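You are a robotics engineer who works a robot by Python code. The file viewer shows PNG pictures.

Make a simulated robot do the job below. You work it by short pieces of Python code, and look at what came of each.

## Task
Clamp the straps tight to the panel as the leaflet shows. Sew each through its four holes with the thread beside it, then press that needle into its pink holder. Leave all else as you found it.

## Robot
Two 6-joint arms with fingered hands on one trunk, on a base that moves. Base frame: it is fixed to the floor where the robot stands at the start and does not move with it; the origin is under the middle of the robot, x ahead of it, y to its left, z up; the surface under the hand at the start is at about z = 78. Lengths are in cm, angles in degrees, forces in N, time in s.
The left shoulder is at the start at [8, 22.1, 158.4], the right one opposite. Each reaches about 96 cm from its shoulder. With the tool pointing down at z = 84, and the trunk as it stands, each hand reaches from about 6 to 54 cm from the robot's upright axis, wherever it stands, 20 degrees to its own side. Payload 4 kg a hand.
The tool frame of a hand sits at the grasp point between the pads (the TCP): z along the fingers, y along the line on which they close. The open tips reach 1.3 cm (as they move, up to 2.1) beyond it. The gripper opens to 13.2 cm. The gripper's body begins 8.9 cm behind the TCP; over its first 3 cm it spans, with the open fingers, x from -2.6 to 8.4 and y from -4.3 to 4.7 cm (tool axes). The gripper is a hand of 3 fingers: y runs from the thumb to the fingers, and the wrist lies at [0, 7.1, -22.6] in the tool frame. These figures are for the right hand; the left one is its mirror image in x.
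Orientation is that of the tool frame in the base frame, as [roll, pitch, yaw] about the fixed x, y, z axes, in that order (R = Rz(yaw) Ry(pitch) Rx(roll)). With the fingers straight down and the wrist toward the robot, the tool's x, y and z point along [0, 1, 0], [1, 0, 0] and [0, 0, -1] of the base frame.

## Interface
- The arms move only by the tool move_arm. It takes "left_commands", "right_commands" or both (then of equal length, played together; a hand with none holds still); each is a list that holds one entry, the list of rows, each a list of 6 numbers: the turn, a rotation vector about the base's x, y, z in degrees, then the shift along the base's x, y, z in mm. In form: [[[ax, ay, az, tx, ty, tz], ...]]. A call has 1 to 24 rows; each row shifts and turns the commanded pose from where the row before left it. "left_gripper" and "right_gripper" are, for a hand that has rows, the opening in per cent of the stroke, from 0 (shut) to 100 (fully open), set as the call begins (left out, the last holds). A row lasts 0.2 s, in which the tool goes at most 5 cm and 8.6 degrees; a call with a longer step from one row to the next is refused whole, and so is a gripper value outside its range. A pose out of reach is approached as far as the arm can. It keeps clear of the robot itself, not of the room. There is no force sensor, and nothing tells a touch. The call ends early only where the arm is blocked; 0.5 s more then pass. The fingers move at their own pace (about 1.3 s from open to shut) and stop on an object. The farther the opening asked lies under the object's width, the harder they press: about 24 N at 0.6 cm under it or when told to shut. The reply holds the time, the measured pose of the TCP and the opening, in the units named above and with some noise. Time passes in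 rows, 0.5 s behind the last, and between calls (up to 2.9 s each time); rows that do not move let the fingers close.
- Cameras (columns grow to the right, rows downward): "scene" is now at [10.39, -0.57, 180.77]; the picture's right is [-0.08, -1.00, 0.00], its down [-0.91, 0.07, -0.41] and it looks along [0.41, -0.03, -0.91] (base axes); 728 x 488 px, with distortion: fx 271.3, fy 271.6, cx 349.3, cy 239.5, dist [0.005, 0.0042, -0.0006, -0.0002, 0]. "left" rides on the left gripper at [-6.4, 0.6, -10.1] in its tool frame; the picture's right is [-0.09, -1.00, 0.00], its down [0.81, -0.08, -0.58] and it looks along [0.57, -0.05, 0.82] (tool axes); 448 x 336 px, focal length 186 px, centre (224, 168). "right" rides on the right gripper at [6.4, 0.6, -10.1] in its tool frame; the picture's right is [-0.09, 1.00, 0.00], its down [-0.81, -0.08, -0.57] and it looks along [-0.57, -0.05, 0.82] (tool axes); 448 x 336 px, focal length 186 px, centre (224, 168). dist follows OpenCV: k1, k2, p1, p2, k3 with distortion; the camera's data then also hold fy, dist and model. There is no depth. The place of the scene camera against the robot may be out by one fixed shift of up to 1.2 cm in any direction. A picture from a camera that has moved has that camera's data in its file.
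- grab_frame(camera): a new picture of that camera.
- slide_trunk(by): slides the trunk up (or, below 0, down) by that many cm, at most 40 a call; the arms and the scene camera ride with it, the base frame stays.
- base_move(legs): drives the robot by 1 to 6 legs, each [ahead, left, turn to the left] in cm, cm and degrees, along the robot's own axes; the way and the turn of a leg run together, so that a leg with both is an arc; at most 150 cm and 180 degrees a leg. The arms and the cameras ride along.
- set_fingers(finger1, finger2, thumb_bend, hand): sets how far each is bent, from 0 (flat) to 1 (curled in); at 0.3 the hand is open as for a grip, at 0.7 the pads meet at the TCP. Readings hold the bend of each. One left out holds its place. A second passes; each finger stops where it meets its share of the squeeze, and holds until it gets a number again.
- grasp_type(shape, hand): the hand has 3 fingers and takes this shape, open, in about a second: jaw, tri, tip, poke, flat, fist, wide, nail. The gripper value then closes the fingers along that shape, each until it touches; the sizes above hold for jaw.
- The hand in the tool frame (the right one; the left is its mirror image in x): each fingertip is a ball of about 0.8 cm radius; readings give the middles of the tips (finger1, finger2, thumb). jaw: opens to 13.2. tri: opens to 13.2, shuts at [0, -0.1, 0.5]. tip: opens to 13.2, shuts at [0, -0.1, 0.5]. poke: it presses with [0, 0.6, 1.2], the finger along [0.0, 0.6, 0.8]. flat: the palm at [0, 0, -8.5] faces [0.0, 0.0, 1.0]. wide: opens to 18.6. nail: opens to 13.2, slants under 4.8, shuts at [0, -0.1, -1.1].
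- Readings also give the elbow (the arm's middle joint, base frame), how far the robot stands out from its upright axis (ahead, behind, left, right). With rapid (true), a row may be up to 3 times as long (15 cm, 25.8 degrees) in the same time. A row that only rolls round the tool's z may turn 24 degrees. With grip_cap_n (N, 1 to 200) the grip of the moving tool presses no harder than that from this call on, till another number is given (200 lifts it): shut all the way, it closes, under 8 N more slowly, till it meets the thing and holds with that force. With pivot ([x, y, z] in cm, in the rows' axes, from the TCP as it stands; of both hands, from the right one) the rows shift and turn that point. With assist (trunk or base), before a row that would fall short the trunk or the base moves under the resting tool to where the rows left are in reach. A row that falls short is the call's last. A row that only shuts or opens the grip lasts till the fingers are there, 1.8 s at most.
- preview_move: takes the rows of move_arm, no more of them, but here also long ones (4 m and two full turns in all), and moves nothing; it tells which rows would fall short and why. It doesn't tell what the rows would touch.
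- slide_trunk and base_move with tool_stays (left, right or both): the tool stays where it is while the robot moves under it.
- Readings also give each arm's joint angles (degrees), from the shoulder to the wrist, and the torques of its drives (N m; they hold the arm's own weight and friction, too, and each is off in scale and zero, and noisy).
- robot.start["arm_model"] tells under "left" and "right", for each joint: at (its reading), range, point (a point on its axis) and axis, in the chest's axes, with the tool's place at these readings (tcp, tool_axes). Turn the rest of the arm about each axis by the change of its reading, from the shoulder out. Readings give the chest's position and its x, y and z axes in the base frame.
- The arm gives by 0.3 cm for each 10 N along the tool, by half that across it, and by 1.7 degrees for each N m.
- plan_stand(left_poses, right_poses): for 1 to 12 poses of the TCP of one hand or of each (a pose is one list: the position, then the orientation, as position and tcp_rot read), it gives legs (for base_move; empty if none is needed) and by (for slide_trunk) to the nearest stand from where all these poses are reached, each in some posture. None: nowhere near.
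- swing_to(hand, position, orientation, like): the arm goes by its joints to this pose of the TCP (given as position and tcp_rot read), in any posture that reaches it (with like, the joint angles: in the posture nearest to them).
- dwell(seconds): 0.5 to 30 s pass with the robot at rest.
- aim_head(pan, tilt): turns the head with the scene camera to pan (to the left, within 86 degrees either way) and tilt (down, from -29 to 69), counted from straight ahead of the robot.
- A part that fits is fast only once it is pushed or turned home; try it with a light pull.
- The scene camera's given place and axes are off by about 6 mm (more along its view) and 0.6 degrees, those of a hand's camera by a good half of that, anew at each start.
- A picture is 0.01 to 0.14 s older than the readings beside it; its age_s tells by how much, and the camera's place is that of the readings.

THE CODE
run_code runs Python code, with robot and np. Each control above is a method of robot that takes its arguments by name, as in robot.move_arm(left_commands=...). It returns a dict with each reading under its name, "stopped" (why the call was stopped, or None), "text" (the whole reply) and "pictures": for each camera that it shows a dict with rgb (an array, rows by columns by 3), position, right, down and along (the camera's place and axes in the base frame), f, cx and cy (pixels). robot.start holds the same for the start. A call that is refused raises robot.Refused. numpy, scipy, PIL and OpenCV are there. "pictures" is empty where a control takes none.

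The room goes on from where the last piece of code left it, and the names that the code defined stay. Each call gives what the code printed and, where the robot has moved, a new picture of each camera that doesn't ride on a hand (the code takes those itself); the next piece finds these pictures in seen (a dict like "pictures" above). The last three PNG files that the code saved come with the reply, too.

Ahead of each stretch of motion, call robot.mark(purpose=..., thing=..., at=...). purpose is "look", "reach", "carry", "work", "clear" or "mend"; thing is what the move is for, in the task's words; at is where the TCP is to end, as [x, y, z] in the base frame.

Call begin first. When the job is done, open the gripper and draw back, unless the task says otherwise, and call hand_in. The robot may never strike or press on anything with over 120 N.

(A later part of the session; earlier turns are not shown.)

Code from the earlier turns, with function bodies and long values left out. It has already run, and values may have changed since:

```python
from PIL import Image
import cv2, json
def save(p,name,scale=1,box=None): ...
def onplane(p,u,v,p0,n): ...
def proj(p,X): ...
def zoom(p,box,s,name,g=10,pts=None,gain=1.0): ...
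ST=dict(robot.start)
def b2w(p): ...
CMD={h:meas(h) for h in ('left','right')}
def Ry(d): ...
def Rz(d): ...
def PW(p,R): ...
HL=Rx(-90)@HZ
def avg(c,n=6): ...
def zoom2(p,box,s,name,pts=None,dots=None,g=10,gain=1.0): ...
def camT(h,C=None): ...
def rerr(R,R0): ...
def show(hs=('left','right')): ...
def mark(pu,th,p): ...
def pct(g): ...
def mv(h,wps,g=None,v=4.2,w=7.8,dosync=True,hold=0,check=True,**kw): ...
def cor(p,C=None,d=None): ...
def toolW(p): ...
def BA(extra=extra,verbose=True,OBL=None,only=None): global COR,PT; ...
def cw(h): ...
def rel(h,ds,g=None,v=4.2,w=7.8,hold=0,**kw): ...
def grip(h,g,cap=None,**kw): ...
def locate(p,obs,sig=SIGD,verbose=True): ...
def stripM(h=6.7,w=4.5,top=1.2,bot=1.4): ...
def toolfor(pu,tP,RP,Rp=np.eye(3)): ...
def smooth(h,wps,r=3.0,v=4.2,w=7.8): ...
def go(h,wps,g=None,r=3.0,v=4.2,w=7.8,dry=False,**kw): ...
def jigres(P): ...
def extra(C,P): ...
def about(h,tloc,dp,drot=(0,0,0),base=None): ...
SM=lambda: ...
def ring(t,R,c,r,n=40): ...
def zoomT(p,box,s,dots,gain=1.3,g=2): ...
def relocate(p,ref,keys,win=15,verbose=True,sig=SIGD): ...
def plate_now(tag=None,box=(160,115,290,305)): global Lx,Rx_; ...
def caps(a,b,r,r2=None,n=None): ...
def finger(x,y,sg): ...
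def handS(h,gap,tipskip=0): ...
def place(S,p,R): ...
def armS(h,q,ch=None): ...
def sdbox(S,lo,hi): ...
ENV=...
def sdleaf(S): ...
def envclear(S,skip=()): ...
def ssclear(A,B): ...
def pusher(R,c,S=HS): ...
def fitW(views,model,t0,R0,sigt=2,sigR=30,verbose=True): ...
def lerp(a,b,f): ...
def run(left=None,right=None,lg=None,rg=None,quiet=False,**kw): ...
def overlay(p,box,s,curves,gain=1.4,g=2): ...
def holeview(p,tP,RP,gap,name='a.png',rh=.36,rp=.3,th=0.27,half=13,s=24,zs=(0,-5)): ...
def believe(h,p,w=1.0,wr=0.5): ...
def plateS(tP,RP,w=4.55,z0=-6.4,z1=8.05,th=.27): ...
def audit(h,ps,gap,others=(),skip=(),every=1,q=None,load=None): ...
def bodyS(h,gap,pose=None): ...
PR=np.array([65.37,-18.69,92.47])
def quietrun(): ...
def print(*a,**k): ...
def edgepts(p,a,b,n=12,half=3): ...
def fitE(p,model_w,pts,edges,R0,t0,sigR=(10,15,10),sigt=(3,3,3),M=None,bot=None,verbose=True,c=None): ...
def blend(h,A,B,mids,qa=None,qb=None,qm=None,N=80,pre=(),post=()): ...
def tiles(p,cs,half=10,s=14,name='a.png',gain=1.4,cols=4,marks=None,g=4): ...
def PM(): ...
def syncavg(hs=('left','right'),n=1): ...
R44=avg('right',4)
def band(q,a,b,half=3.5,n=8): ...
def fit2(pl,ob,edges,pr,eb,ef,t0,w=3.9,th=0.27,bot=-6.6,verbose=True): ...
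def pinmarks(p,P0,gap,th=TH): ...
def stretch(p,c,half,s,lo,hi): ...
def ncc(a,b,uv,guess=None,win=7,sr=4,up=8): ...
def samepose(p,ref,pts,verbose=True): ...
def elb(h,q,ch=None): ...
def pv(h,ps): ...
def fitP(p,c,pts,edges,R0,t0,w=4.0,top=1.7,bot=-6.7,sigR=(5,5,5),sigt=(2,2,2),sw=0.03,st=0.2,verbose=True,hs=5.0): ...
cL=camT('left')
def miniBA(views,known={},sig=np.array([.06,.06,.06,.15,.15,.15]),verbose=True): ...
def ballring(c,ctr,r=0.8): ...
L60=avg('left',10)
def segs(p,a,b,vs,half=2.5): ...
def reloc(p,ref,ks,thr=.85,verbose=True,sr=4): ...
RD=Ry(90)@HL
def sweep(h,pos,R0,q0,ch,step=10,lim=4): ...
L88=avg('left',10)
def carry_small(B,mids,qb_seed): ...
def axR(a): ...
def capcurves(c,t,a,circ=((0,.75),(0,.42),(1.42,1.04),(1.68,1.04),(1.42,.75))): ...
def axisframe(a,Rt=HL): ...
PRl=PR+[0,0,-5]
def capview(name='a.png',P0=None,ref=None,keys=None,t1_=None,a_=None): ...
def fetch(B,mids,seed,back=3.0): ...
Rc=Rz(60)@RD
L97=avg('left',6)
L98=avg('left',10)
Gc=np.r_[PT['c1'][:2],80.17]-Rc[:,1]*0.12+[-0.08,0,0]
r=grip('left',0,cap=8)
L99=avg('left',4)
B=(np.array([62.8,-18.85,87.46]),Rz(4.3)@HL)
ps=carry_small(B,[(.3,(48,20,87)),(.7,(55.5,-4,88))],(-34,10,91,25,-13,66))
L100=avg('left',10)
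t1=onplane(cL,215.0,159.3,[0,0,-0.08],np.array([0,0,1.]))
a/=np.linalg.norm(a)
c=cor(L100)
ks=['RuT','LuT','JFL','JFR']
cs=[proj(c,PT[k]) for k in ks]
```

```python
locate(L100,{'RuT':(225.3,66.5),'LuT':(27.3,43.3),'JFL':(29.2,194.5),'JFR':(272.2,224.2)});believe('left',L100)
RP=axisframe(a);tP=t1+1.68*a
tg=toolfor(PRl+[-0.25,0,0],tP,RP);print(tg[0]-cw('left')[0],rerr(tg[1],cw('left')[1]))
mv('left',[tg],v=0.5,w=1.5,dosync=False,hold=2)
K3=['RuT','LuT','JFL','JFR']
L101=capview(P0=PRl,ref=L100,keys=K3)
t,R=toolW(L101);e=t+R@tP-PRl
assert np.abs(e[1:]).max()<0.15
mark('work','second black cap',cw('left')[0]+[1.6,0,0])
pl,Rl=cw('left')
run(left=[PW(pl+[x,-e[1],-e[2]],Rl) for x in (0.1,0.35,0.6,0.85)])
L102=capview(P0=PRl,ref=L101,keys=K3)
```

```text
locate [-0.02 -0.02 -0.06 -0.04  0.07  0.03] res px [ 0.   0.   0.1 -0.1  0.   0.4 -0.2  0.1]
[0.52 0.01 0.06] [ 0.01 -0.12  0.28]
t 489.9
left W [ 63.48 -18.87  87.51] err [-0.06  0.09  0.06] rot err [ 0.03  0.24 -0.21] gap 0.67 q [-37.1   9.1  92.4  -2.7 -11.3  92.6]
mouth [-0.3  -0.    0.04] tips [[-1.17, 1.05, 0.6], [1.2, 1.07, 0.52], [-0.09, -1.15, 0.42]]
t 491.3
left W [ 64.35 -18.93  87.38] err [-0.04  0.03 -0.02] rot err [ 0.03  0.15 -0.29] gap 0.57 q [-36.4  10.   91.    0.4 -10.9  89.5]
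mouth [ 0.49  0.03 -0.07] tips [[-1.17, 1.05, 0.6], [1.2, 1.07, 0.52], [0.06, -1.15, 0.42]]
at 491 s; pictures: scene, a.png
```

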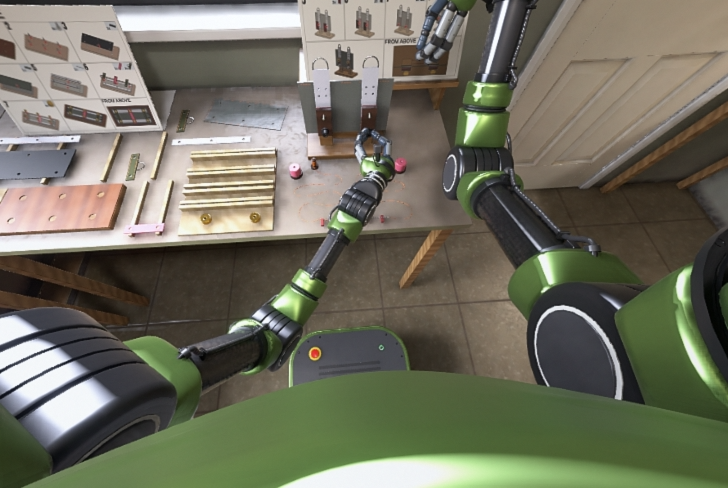

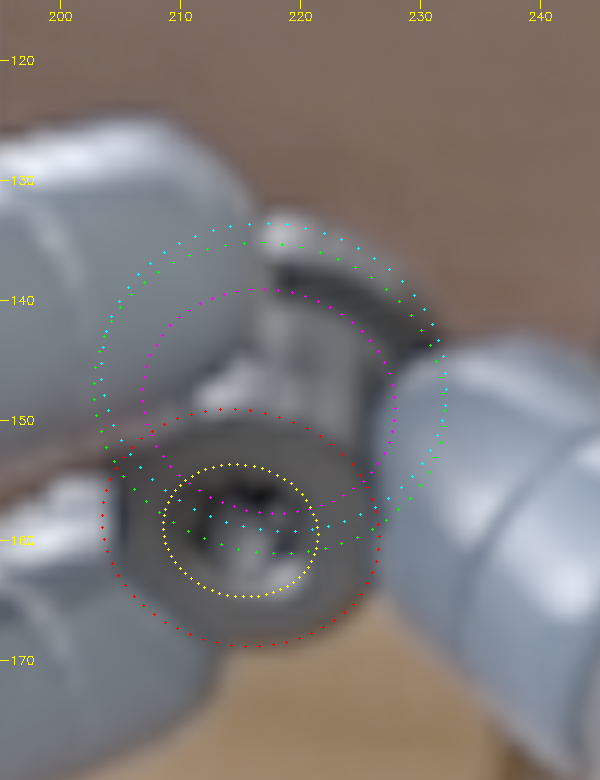

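```python
rel('left',[(1.5,0,0.03)],v=0.32)
L103=capview('a.png',P0=PRl,ref=L102,keys=K3)
rel('left',[(-1.0,0,0)],v=0.4)
L104=capview('b.png',P0=PRl,ref=L102,keys=K3)
```

```text
t 495.9
left W [ 65.13 -18.97  87.5 ] err [-0.77 -0.02  0.06] rot err [-0.02  0.19 -0.31] gap 0.7 q [-35.6  11.4  89.1   5.5 -10.5  84.5]
mouth [ 1.39 -0.    0.  ] tips [[-1.17, 1.05, 0.6], [1.2, 1.07, 0.52], [0.01, -1.11, 0.35]]
t 497.6
left W [ 65.1  -18.86  87.45] err [0.21 0.1  0.01] rot err [-0.01  0.19 -0.26] gap 0.63 q [-35.9  11.   89.9   2.9 -10.7  87.2]
mouth [ 1.24  0.03 -0.02] tips [[-1.17, 1.05, 0.6], [1.17, 1.07, 0.63], [0.01, -1.11, 0.35]]
at 498 s; pictures: scene, a.png, b.png
```

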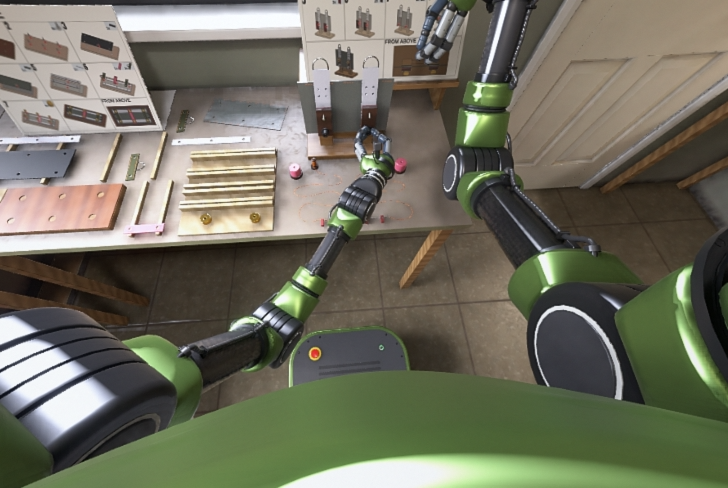

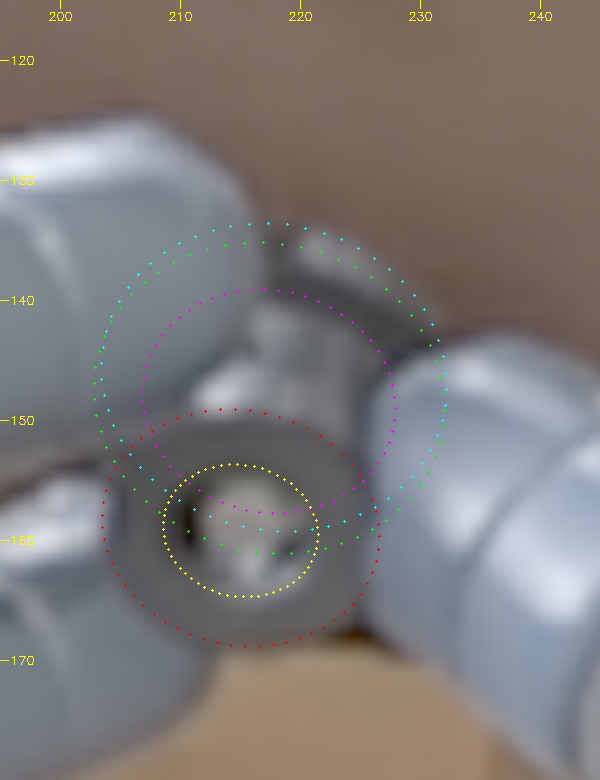

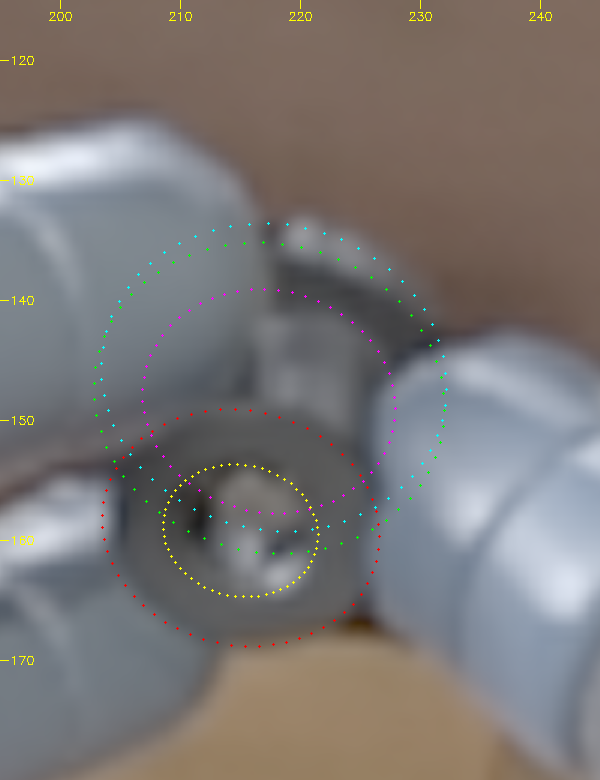

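```python
ENV['capR']=((65,-19.5,86.6),(66.7,-17.9,88.3))
def topview(p,ctr,z,half=2.2,s=110,gain=1.5):
    g=np.arange(-half,half,1/s);Xg,Yg=np.meshgrid(ctr[0]-g,ctr[1]-g,indexing='ij')
    uv=proj(cor(p),np.stack([Xg,Yg,np.full_like(Xg,z)],-1)).astype(np.float32)
    im=np.clip(cv2.remap(np.asarray(p['rgb'],np.float32),uv[...,0],uv[...,1],cv2.INTER_CUBIC),0,255)
    im=(255*(im/255)**(1/gain)).astype(np.uint8).copy();n=len(g)//2
    for k in range(-int(half),int(half)+1):
        cv2.line(im,(n+k*s,n-4),(n+k*s,n+4),(255,0,0),1);cv2.line(im,(n-4,n+k*s),(n+4,n+k*s),(255,0,0),1)
    return im
Image.fromarray(np.vstack([np.hstack([topview(L88,PT['n1'],80.2),topview(L60,PT['n1'],80.2)]),np.hstack([topview(L60,PT['n2'],80.2),topview(R44,PT['n2'],80.2)])])).save('a.png')
```

```text
at 498 s; pictures: a.png
```

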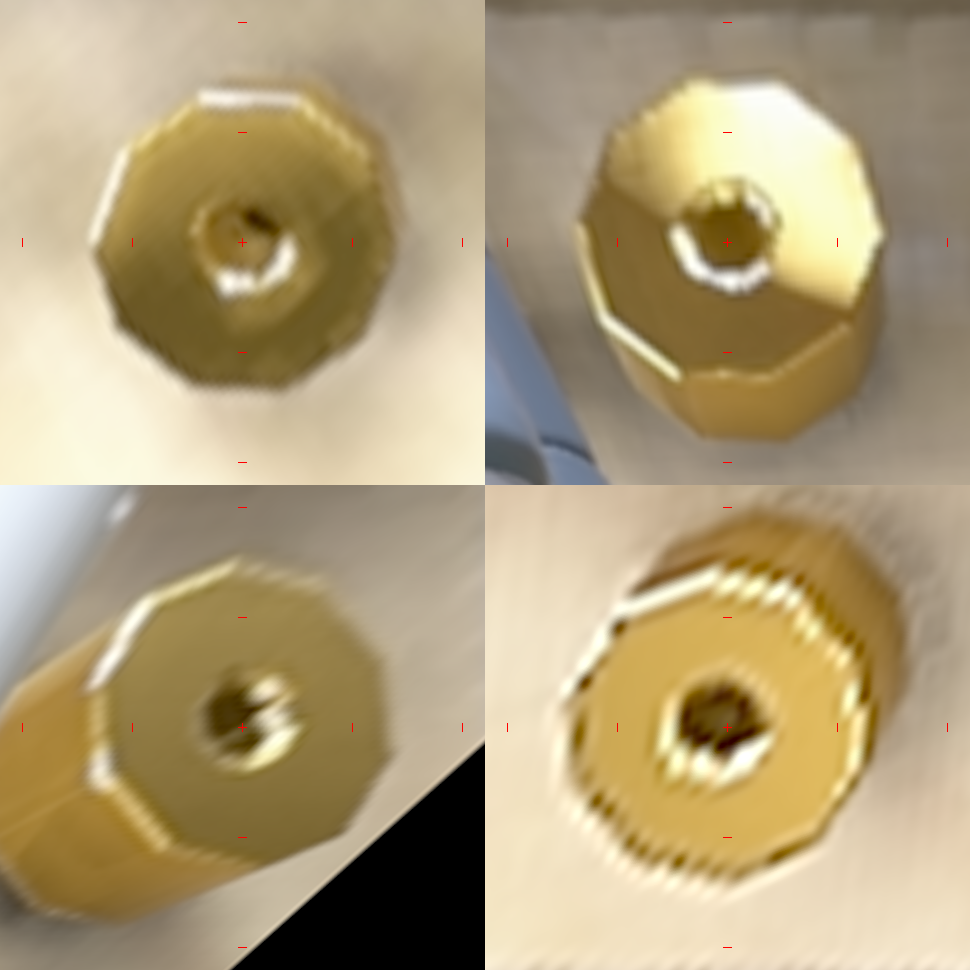

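```python
Rc=Rz(36)@RD
Gn=np.r_[PT['n2'][:2]+[0.06,0],80.17]-Rc[:,1]*0.1
B=(Gn+[-0.4,0,3.6],Ry(-6)@Rc)
ps=fetch(B,[(.3,(55.5,-9,89)),(.65,(47.5,5,88))],(9,4,125,32,-101,130))
audit('left',ps,3.1,every=2)
audit('left',[PW(Gn+[0,0,z],Rc) for z in (2,1,0)],3.1,q=(9,4,125,32,-101,130),skip=('n2','rack','table'))
mark('clear','second black cap',b2w(ps[0][0]))
run(left=[CMD['left']]*2+ps[:1],lg=pct(3.1),quiet=True)
L105=avg('left',6);save(L105,'c.png',2)
mark('reach','first brass thumb nut',Gn)
run(left=ps[1:]+[ps[-1]])
L106=avg('left',10);save(L106,'b.png',2)
Image.fromarray(topview(L106,PT['n2'],80.2)).save('a.png');print(proj(cor(L106),PT['n2']))
```

```text
13 margin 7.864481270914837 j3 139.13551872908516 [[14.7, 16.6, -36.5], [12.4, 18.1, -37.1], [11.5, 19.2, -37.3], [10.5, 20.5, -37.5], [10.2, 21.5, -37.5], [11.9, 22.5, -37.3], [14.1, 23.7, -37.0]]
[ 62.9 -19.   87.4] [-37.   9.  92.  -5. -11.  95.]  env 1.5 capR [] 
[ 59.4 -15.1  88.2] [-38.   5. 106. -15. -30. 115.]  env 4.0 capR [] 
[ 56.1 -10.   88.9] [-36.   2. 119. -11. -49. 122.]  env 8.0 capL [] 
[52.2 -3.5 89.1] [-28.   0. 131.  -1. -66. 126.]  env 8.8 table [] 
[48.2  3.6 88.3] [-14.  -1. 138.  14. -82. 129.]  env 6.8 rails [] 
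[45.5  9.6 86.2] [  2.   2. 137.  30. -97. 132.]  env 4.3 n2 [] 
[44.3 13.4 83.8] [  11.    5.  130.   39. -106.  134.]  env 2.3 n2 [] 
[44.7 13.4 82.2] [  10.    8.  125.   38. -108.  135.]  env 1.7 rails [] 
[44.7 13.4 81.2] [  10.    7.  124.   37. -107.  134.]  env 1.3 rails [] 
[44.7 13.4 80.2] [  10.    6.  123.   37. -106.  133.]  env 0.8 rails [] 
t 503.5
left W [44.21 13.38 83.83] err [-0.08  0.02  0.06] rot err [ 0.16 -0.04 -0.28] gap 3.03 q [  10.7    4.8  131.4   38.7 -106.4  133.7]
[219.41 135.06]
at 504 s; pictures: scene, c.png, b.png, a.png
```

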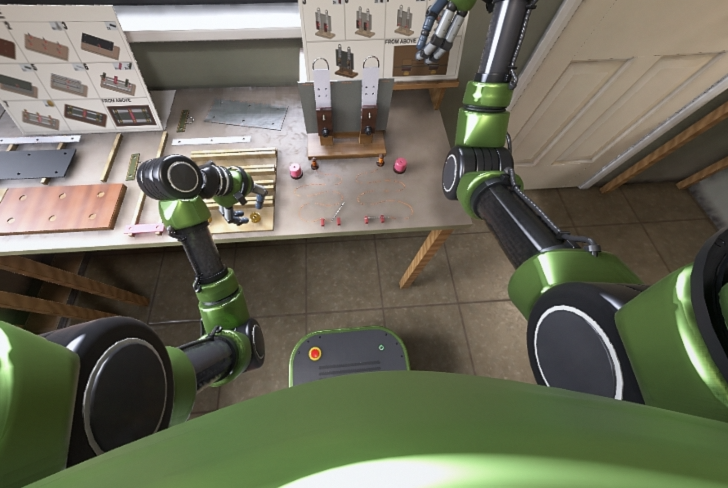

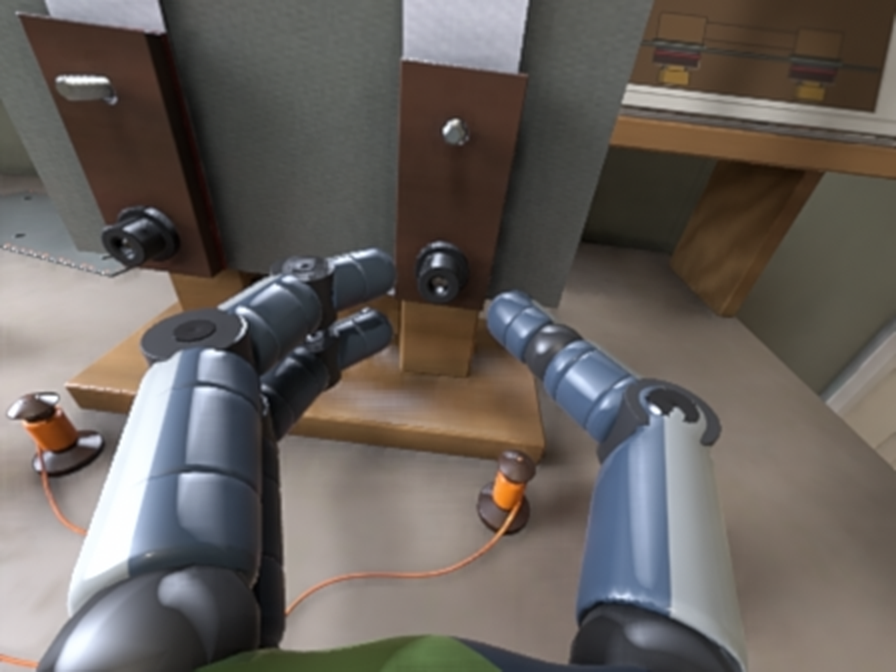

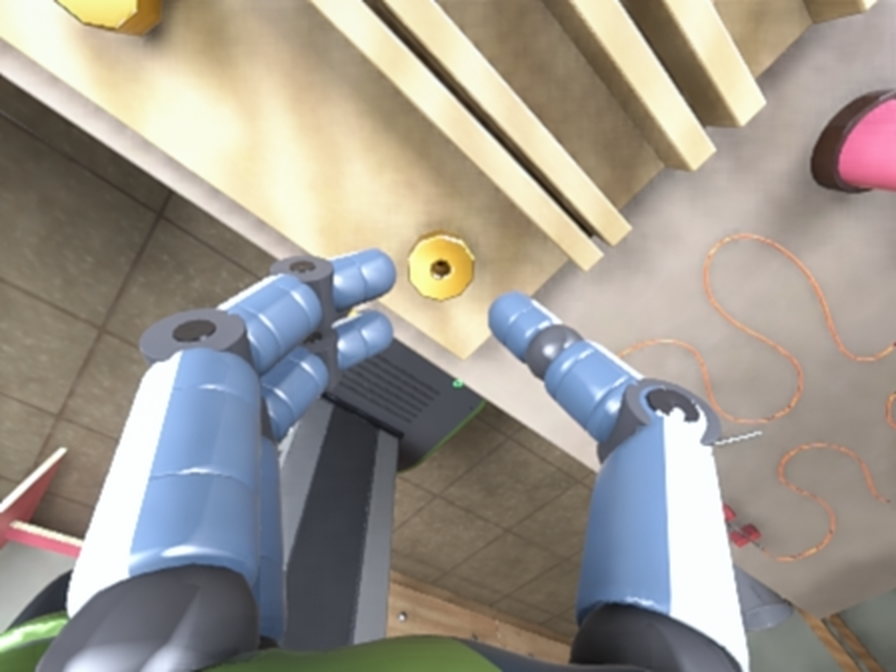

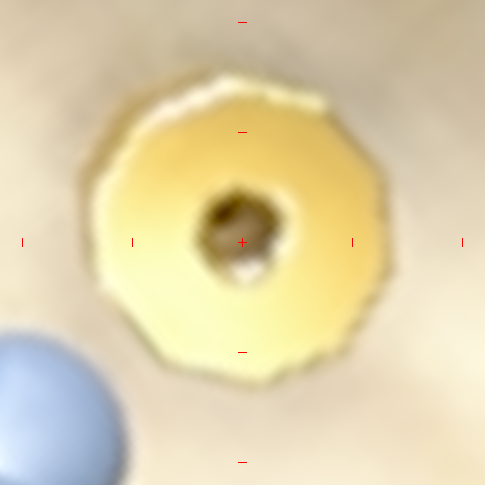

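```python
believe('left',L106,w=0.7)
Rc=Rz(39)@RD
Gn=np.r_[PT['n2'][:2]+[0.09-0.1,0],80.15]-Rc[:,1]*0.1
mv('left',[(Gn+[0,0,1.6],Rc),(Gn,Rc)],v=1.0,w=3,dosync=False)
r=grip('left',0,cap=15);assert 1.8<r['left_finger_gap']<2.7;show(['left'])
L107=avg('left',6);zoom(L107,(170,110,290,210),6,'c.png',gain=1.0)
del ENV['n2']
B=(np.array([62.8,-18.8,92.46]),Rz(3)@HL)
ps=carry_small(B,[(.3,(48,7,87.5)),(.7,(55.5,-9,91.5))],(-34,11,98,22,-20,69))
audit('left',ps,2.3,every=2)
mark('carry','first brass thumb nut',(63.8,-18.8,92.46))
run(left=ps+[ps[-1]]*2)
L108=avg('left',10);save(L108,'b.png',2.5);print(ST['left_fingertips'])
zoom(L108,(170,110,290,210),9,'a.png',gain=1.5);
```

```text
t 508.1
left W [44.58 13.32 80.28] err [-0.04 -0.04  0.13] rot err [ 0.   -0.03 -0.01] gap 3.04 q [   9.4    4.9  124.9   35.5 -104.4  135.6]
t 509.4 gap 1.86 [[-1.14, 1.84, 0.47], [1.17, 1.64, 0.5], [-0.01, -1.77, 0.42]] [0.64, 0.65, 0.64]
left W [44.61 13.32 80.25] err [-0.01 -0.04  0.1 ] rot err [-0.   -0.14 -0.04] gap 1.86 q [   9.4    4.8  124.9   35.5 -104.3  135.5]
15 margin 8.67215674049622 j3 136.30644205904832 [[15.2, 23.7, -36.8], [13.4, 22.1, -37.1], [12.0, 20.5, -37.3], [12.2, 19.0, -37.2], [13.3, 17.6, -36.9]]
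[44.6 13.4 81.8] [   9.    7.  125.   36. -106.  137.]  env 1.8 rails [] 
[46.4 10.2 85.5] [   3.    5.  133.   31. -100.  133.]  env 4.0 rails [] 
[48.7  5.4 88.2] [ -8.   3. 136.  22. -90. 127.]  env 6.1 rails [] 
[51.4 -0.5 89.9] [-20.   2. 134.  12. -77. 123.]  env 9.7 table [] 
[54.2 -6.4 91.1] [-29.   3. 128.   3. -63. 118.]  env 9.4 capL [] 
[ 57.1 -12.   91.9] [-35.   4. 119.  -3. -47. 111.]  env 7.5 pinLu [] 
[ 59.9 -16.6  92.3] [-38.   6. 109.  -4. -29. 100.]  env 4.0 pinRu [] 
[ 62.8 -18.8  92.5] [-37.  10. 100.   4. -19.  86.]  env 1.9 pinRu [] 
t 513.4
left W [ 62.8  -18.8   92.56] err [-0.  -0.   0.1] rot err [ 0.13 -0.15 -0.12] gap 1.93 q [-36.7   9.  100.7   3.7 -19.4  86.3]
[[-1.14, 1.84, 0.47], [1.19, 1.64, 0.4], [-0.01, -1.72, 0.28]]
at 514 s; pictures: scene, c.png, b.png, a.png
```

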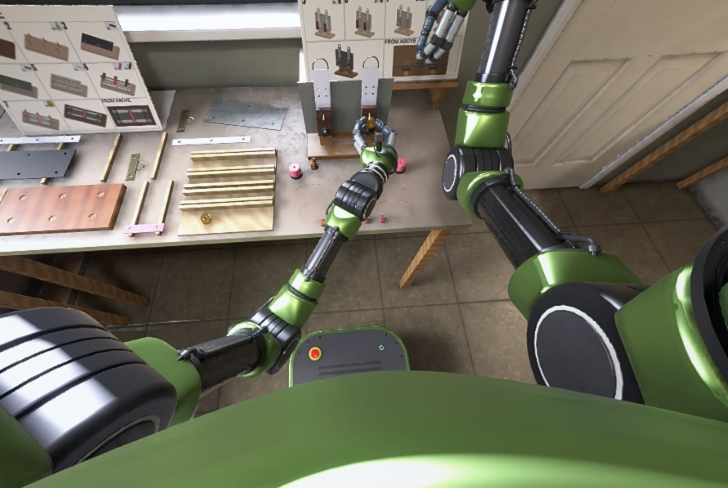

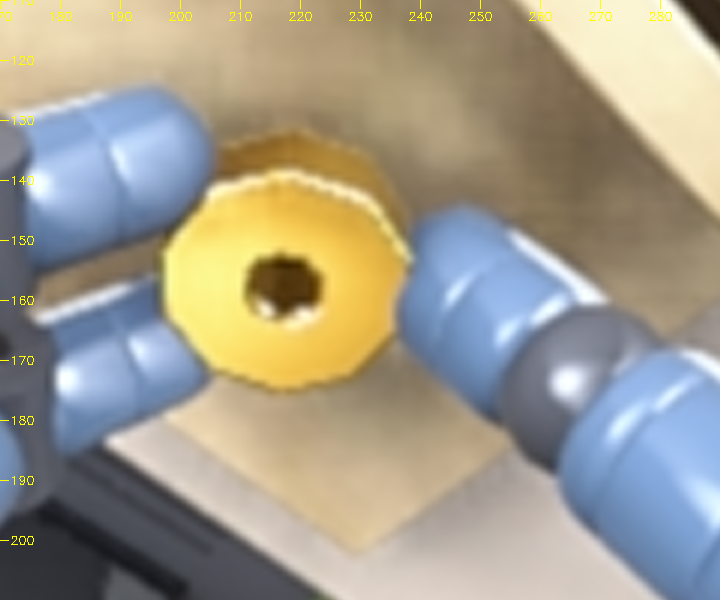

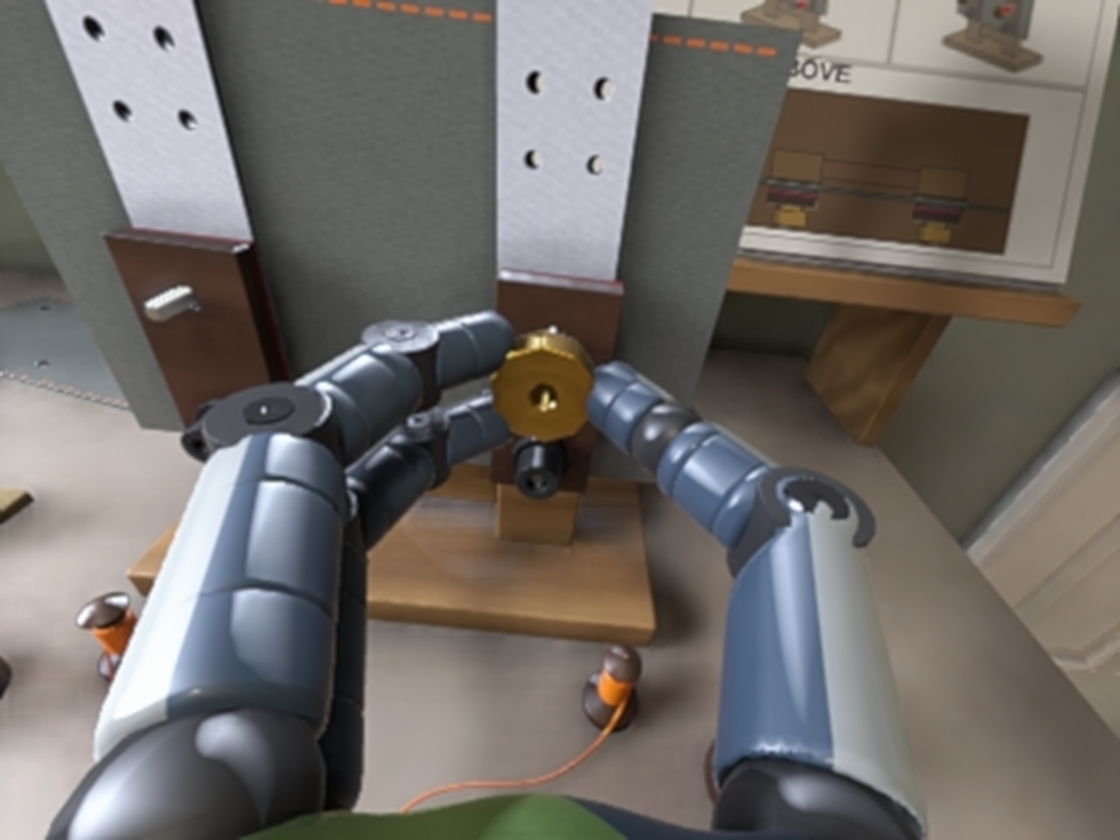

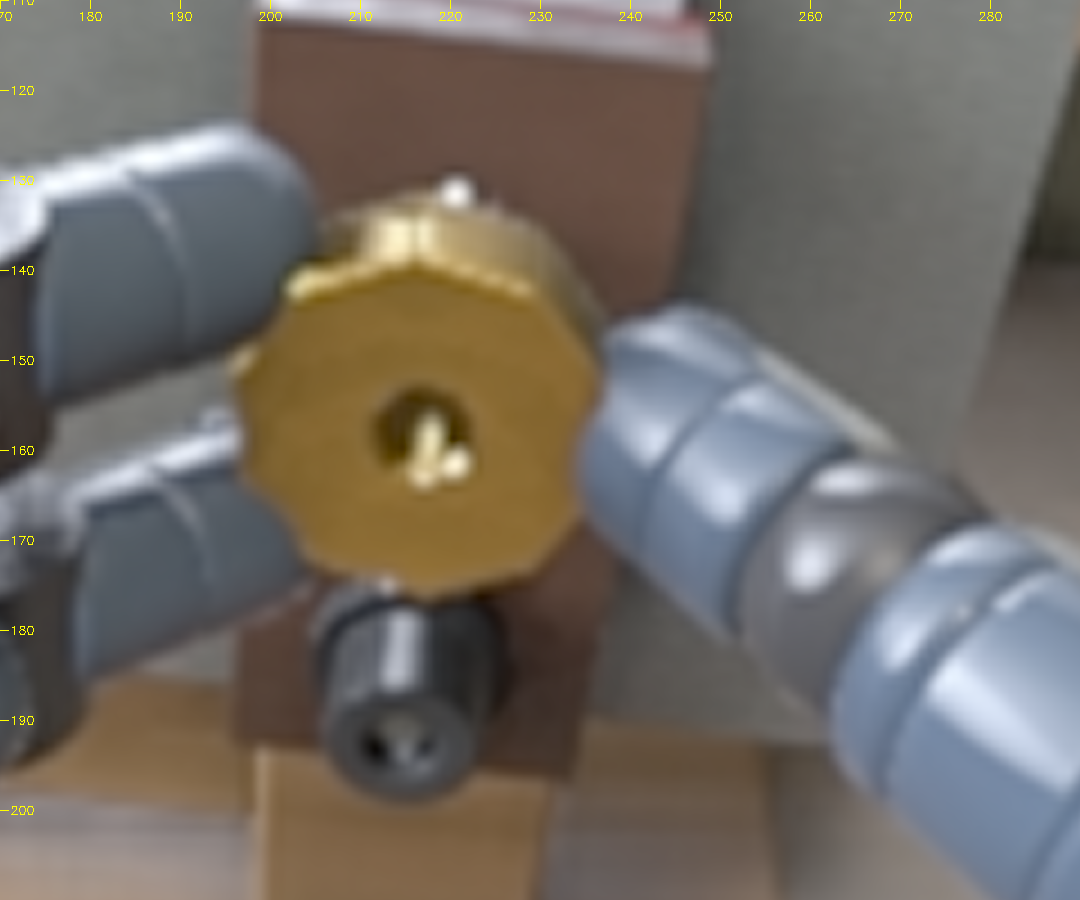

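```python
c=cor(L108)
PT['sRa']=np.array([67.83,-17.79,99.23]);PT['sRb']=np.array([67.83,-19.59,99.23]);PT['sLa']=np.array([67.83,-5.78,99.23]);PT['sLb']=np.array([67.83,-7.58,99.23])
ks=['LuT','JFL','JFR','sRa','sRb','sRc','sRd','sLd'];cs=[proj(c,PT[k]) for k in ks];print(np.round(cs,1))
tiles(L108,cs,half=10,s=16,marks=[(proj(c,ring(PT[k],np.eye(3),(0,0,0),.3)),(0,255,255)) for k in ks[:1]]+[(cs,(0,255,0))],name='b.png',gain=1.2)
t1=onplane(cL,216.5,158.3,[0,0,0.0],np.array([0,0,1.]));print(t1,onplane(cL,217.5,157.5,[0,0,0.03],np.array([0,0,1.])))
a=np.array([0,-0.03,1.]);a/=np.linalg.norm(a)
NUT=((0,1.38),(0,.43),(1.0,1.38))
Image.fromarray(np.hstack([overlay(L107,(190,120,245,185),11,capcurves(cL,onplane(cL,217.5,157.5,[0,0,0.03],np.array([0,0,1.])),(0,0,1),NUT),gain=1,g=10),overlay(L108,(190,120,245,185),11,capcurves(cL,t1,a,NUT),gain=1.5,g=10)])).save('a.png')
```

```text
[[ 62.6 125.8]
 [ 51.2 230.9]
 [261.7 251.7]
 [216.9  33.9]
 [243.6  37. ]
 [215.1  64.4]
 [239.8  67.1]
 [ 73.3  48.4]]
[-0.06  0.19  0.  ] [-0.11  0.12  0.03]
at 514 s; pictures: b.png, a.png
```

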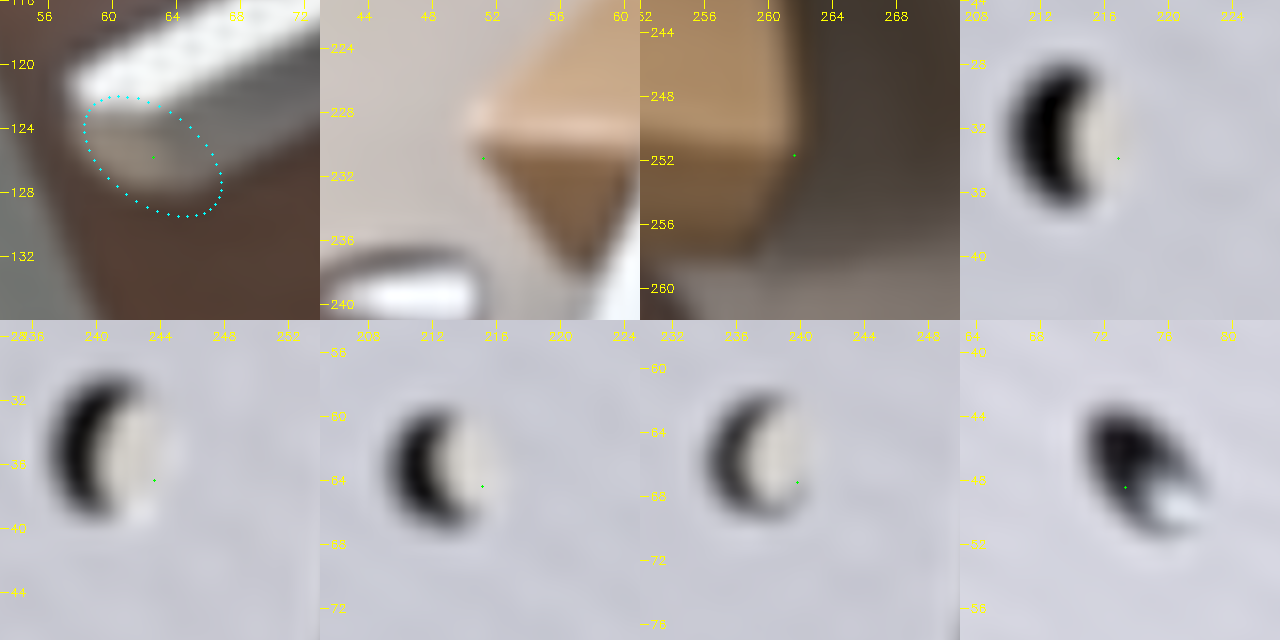

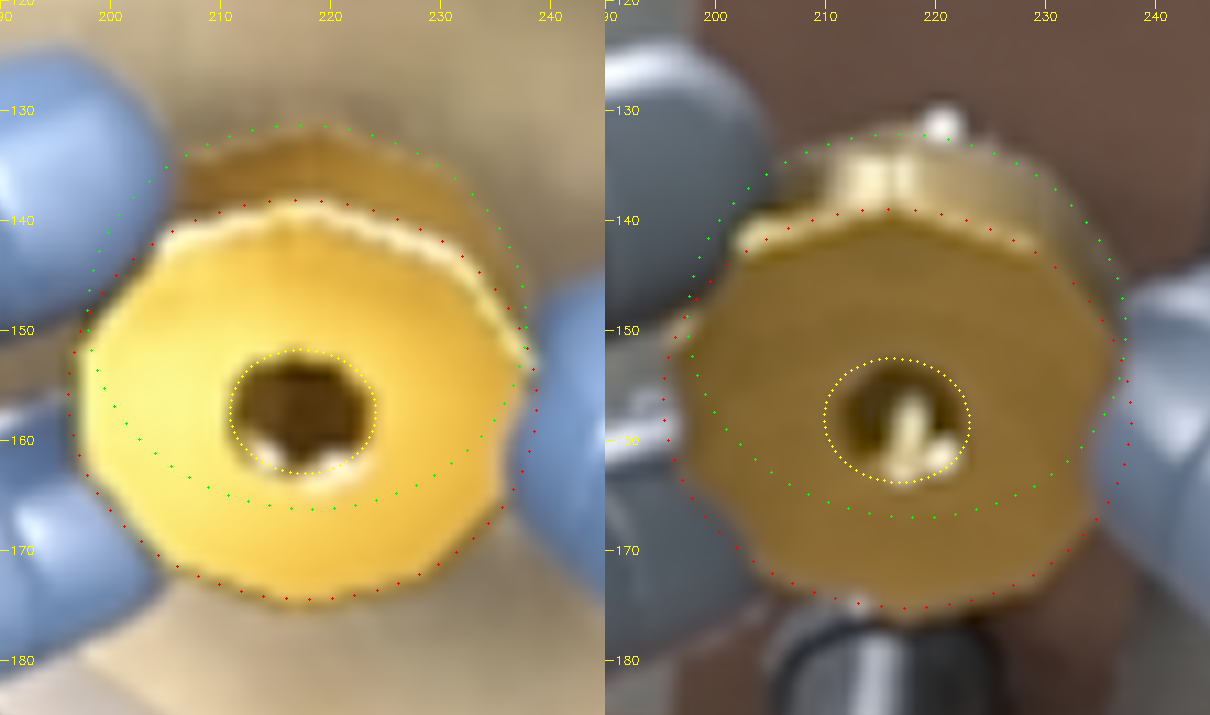

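```python
import inspect
L109=avg('left',10)
save(L109,'a.png',2) if 's' in inspect.signature(save).parameters or True else None
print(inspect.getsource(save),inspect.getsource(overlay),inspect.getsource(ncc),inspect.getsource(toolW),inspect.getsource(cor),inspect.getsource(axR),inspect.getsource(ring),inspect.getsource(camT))
print(t1,a,tP,RP,NUT)
R109=avg('right',8);Image.fromarray(zoom(R109,(0,0,448,336),2.2,None,50,gain=1.3)).save('b.png')
print({k:np.round(v,2) for k,v in PT.items()})
show()
```

```text
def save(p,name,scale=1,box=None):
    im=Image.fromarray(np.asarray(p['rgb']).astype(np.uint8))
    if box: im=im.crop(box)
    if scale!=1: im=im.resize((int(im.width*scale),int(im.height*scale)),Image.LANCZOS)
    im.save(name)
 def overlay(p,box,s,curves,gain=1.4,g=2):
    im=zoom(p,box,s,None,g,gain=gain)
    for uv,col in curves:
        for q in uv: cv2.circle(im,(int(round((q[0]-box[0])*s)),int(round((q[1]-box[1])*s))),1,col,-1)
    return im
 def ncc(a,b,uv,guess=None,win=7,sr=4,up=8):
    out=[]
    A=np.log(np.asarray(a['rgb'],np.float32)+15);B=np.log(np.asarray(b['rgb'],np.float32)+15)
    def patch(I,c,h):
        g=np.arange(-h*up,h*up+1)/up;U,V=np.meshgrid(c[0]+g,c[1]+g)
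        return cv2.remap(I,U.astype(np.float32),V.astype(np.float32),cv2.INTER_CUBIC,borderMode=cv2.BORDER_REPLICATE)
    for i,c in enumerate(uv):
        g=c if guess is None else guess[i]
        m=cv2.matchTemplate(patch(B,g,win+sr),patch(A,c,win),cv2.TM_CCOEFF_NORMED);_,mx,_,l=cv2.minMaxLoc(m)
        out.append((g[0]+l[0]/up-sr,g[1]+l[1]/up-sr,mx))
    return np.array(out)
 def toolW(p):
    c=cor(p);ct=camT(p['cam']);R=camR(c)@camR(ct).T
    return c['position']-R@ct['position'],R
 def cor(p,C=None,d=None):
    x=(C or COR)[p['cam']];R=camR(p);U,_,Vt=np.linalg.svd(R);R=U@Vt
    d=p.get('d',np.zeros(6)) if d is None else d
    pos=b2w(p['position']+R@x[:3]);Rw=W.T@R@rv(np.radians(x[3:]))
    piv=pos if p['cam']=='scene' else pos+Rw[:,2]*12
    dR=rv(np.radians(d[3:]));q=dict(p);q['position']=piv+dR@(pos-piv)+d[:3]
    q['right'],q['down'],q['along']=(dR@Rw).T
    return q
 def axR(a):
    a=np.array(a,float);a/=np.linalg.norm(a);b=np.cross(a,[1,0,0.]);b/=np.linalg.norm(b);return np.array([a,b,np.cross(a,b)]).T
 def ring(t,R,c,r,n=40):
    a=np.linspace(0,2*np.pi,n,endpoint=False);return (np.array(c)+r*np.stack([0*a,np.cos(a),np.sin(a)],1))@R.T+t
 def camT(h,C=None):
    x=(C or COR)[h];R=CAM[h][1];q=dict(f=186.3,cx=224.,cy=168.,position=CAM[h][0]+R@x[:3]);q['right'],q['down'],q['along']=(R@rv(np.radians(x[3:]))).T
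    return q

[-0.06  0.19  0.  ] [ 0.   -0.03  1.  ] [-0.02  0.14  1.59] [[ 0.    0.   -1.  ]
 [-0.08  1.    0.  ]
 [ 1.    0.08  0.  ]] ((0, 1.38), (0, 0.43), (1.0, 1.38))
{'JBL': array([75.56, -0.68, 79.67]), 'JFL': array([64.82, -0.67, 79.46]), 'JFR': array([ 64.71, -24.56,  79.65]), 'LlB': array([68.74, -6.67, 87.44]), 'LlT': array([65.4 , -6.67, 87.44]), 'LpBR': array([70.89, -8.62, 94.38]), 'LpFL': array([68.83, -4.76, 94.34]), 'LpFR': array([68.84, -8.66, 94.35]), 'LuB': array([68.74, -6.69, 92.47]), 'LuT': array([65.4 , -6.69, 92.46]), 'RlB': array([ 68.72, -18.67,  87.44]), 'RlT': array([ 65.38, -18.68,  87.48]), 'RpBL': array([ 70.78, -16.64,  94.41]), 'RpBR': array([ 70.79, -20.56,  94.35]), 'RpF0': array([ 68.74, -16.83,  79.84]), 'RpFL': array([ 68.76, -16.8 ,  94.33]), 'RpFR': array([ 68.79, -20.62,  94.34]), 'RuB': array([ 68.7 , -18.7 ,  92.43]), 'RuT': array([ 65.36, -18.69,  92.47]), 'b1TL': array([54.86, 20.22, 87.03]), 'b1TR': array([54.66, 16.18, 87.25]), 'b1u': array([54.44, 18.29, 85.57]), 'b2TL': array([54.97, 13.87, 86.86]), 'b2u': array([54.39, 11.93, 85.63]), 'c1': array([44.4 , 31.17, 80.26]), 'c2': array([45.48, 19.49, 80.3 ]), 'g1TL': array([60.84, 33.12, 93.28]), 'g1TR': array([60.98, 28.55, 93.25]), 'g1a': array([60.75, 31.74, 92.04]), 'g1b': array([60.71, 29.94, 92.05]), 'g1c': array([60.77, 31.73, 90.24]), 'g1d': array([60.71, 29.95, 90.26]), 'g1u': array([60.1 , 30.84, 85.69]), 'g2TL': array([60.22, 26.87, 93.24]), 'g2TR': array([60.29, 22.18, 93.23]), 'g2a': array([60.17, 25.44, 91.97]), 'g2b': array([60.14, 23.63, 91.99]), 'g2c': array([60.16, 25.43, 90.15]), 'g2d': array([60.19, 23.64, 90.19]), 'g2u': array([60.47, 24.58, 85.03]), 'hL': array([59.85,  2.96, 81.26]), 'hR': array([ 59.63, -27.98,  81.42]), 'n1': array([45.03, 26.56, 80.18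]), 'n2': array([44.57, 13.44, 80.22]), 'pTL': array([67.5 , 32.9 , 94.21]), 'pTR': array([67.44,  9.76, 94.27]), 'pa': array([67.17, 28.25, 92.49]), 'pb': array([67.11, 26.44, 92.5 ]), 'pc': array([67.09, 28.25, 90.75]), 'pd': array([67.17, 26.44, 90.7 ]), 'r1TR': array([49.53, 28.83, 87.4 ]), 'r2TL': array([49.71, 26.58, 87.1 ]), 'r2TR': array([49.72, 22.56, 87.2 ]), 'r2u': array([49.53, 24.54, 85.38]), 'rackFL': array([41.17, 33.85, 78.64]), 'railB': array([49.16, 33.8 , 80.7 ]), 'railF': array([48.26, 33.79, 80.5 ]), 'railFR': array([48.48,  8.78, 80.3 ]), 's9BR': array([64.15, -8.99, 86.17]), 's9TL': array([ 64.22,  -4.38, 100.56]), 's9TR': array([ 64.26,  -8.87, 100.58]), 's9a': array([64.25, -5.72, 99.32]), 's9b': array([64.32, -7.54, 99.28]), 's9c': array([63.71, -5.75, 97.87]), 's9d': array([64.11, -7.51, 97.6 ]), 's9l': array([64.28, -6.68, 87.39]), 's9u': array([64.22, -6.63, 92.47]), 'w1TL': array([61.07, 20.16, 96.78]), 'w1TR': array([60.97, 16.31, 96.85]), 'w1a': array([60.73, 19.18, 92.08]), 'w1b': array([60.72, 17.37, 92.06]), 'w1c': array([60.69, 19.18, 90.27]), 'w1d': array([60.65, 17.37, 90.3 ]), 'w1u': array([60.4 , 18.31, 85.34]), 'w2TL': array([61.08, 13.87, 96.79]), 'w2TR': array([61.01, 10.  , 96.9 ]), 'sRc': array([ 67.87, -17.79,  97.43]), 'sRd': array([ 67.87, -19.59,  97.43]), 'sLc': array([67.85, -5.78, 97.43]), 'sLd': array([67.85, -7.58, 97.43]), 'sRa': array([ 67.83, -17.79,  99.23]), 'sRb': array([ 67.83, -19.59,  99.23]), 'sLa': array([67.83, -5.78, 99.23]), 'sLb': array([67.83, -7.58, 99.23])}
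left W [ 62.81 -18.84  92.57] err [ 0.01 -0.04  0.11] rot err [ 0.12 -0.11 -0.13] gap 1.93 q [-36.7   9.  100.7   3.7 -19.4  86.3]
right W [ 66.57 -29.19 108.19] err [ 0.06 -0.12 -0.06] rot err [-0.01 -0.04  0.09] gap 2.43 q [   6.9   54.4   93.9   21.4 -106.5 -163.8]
at 518 s; pictures: a.png, b.png
```

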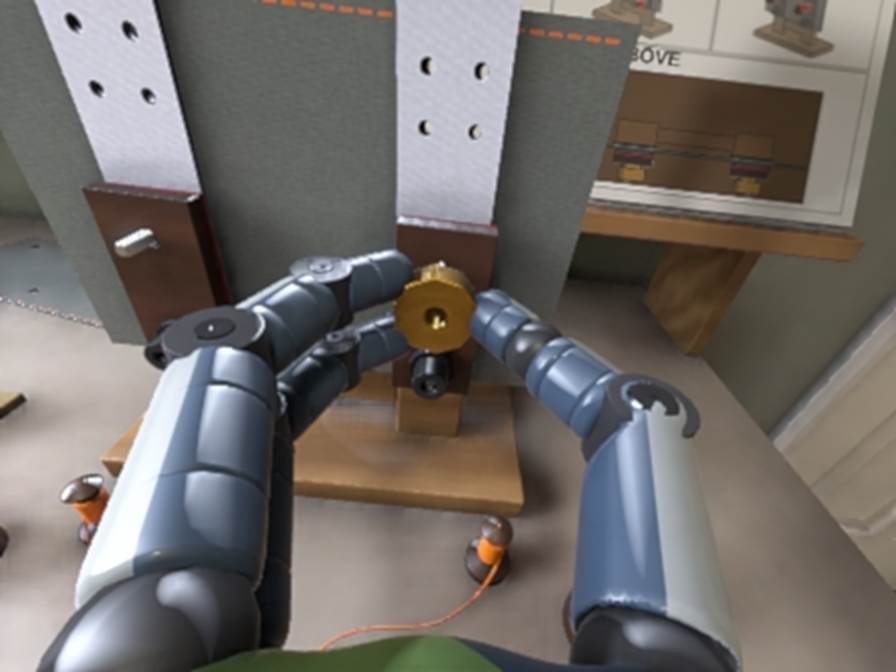

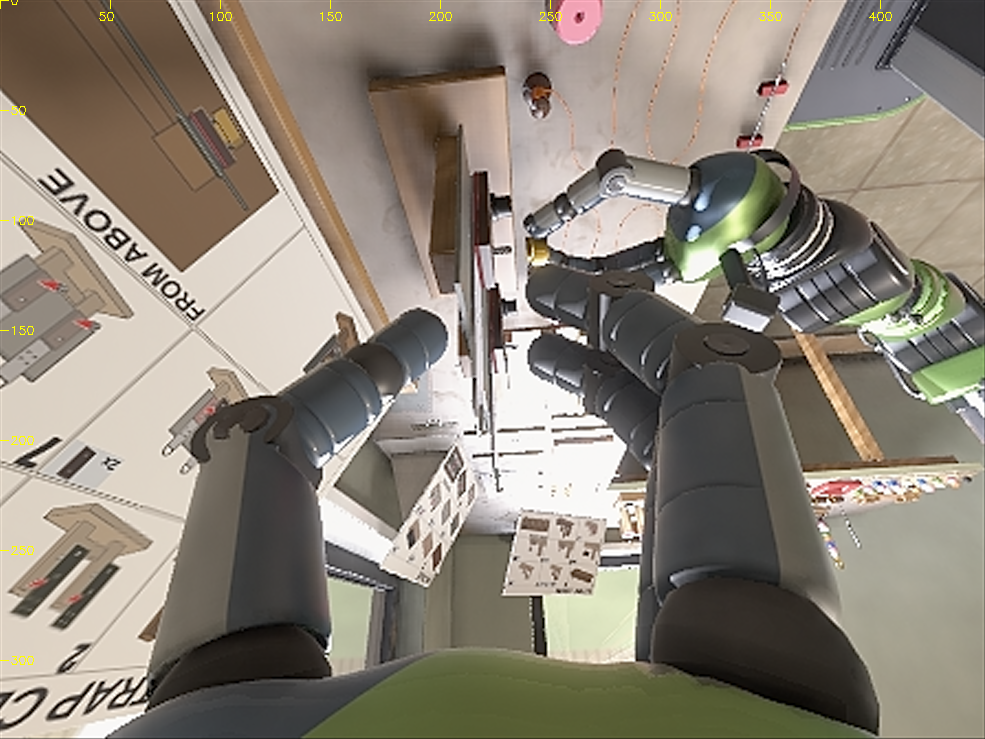

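```python
p=L109;p['d']=np.zeros(6)
ks=['LuT','JFL','JFR','RuT']
print(proj(cor(p),np.array([PT[k] for k in ks])))
tiles(p,[(61.7,124.6),(50.6,230.1),(261.9,251.0),(220,133)],half=12,s=16,name='a.png',gain=1.6,cols=2,marks=[([(61.7,124.6),(50.6,230.1),(261.9,251.0)],(255,0,0))])
Image.fromarray(zoom(R109,(205,85,265,165),11,None,5,gain=1.6)).save('b.png')
locate(p,{'LuT':(61.7,124.6),'JFL':(50.6,230.1),'JFR':(261.9,251.0)})
t,R=toolW(p);print(t,t+R@tP-PR,R@a)
Image.fromarray(overlay(p,(190,120,245,205),10,[(proj(cL,ring(t1,axR(a),(x,0,0),r,60)),(255,0,0)) for x,r in NUT]+[(proj(cor(p),ring(PR,np.eye(3),(x,0,0),.3,30)),(0,255,0)) for x in (0,1.3)],gain=1.8,g=10)).save('c.png')
```

```text
[[ 62.34 125.75]
 [ 51.07 230.79]
 [261.49 251.57]
 [219.52 142.62]]
locate [ 0.    0.   -0.09 -0.02  0.04 -0.01] res px [ 0.1  0.   0.1  0.1 -0.3  0.1]
[ 62.82 -18.84  92.48] [-0.97  0.07  0.04] [1.   0.02 0.  ]
at 518 s; pictures: a.png, b.png, c.png
```

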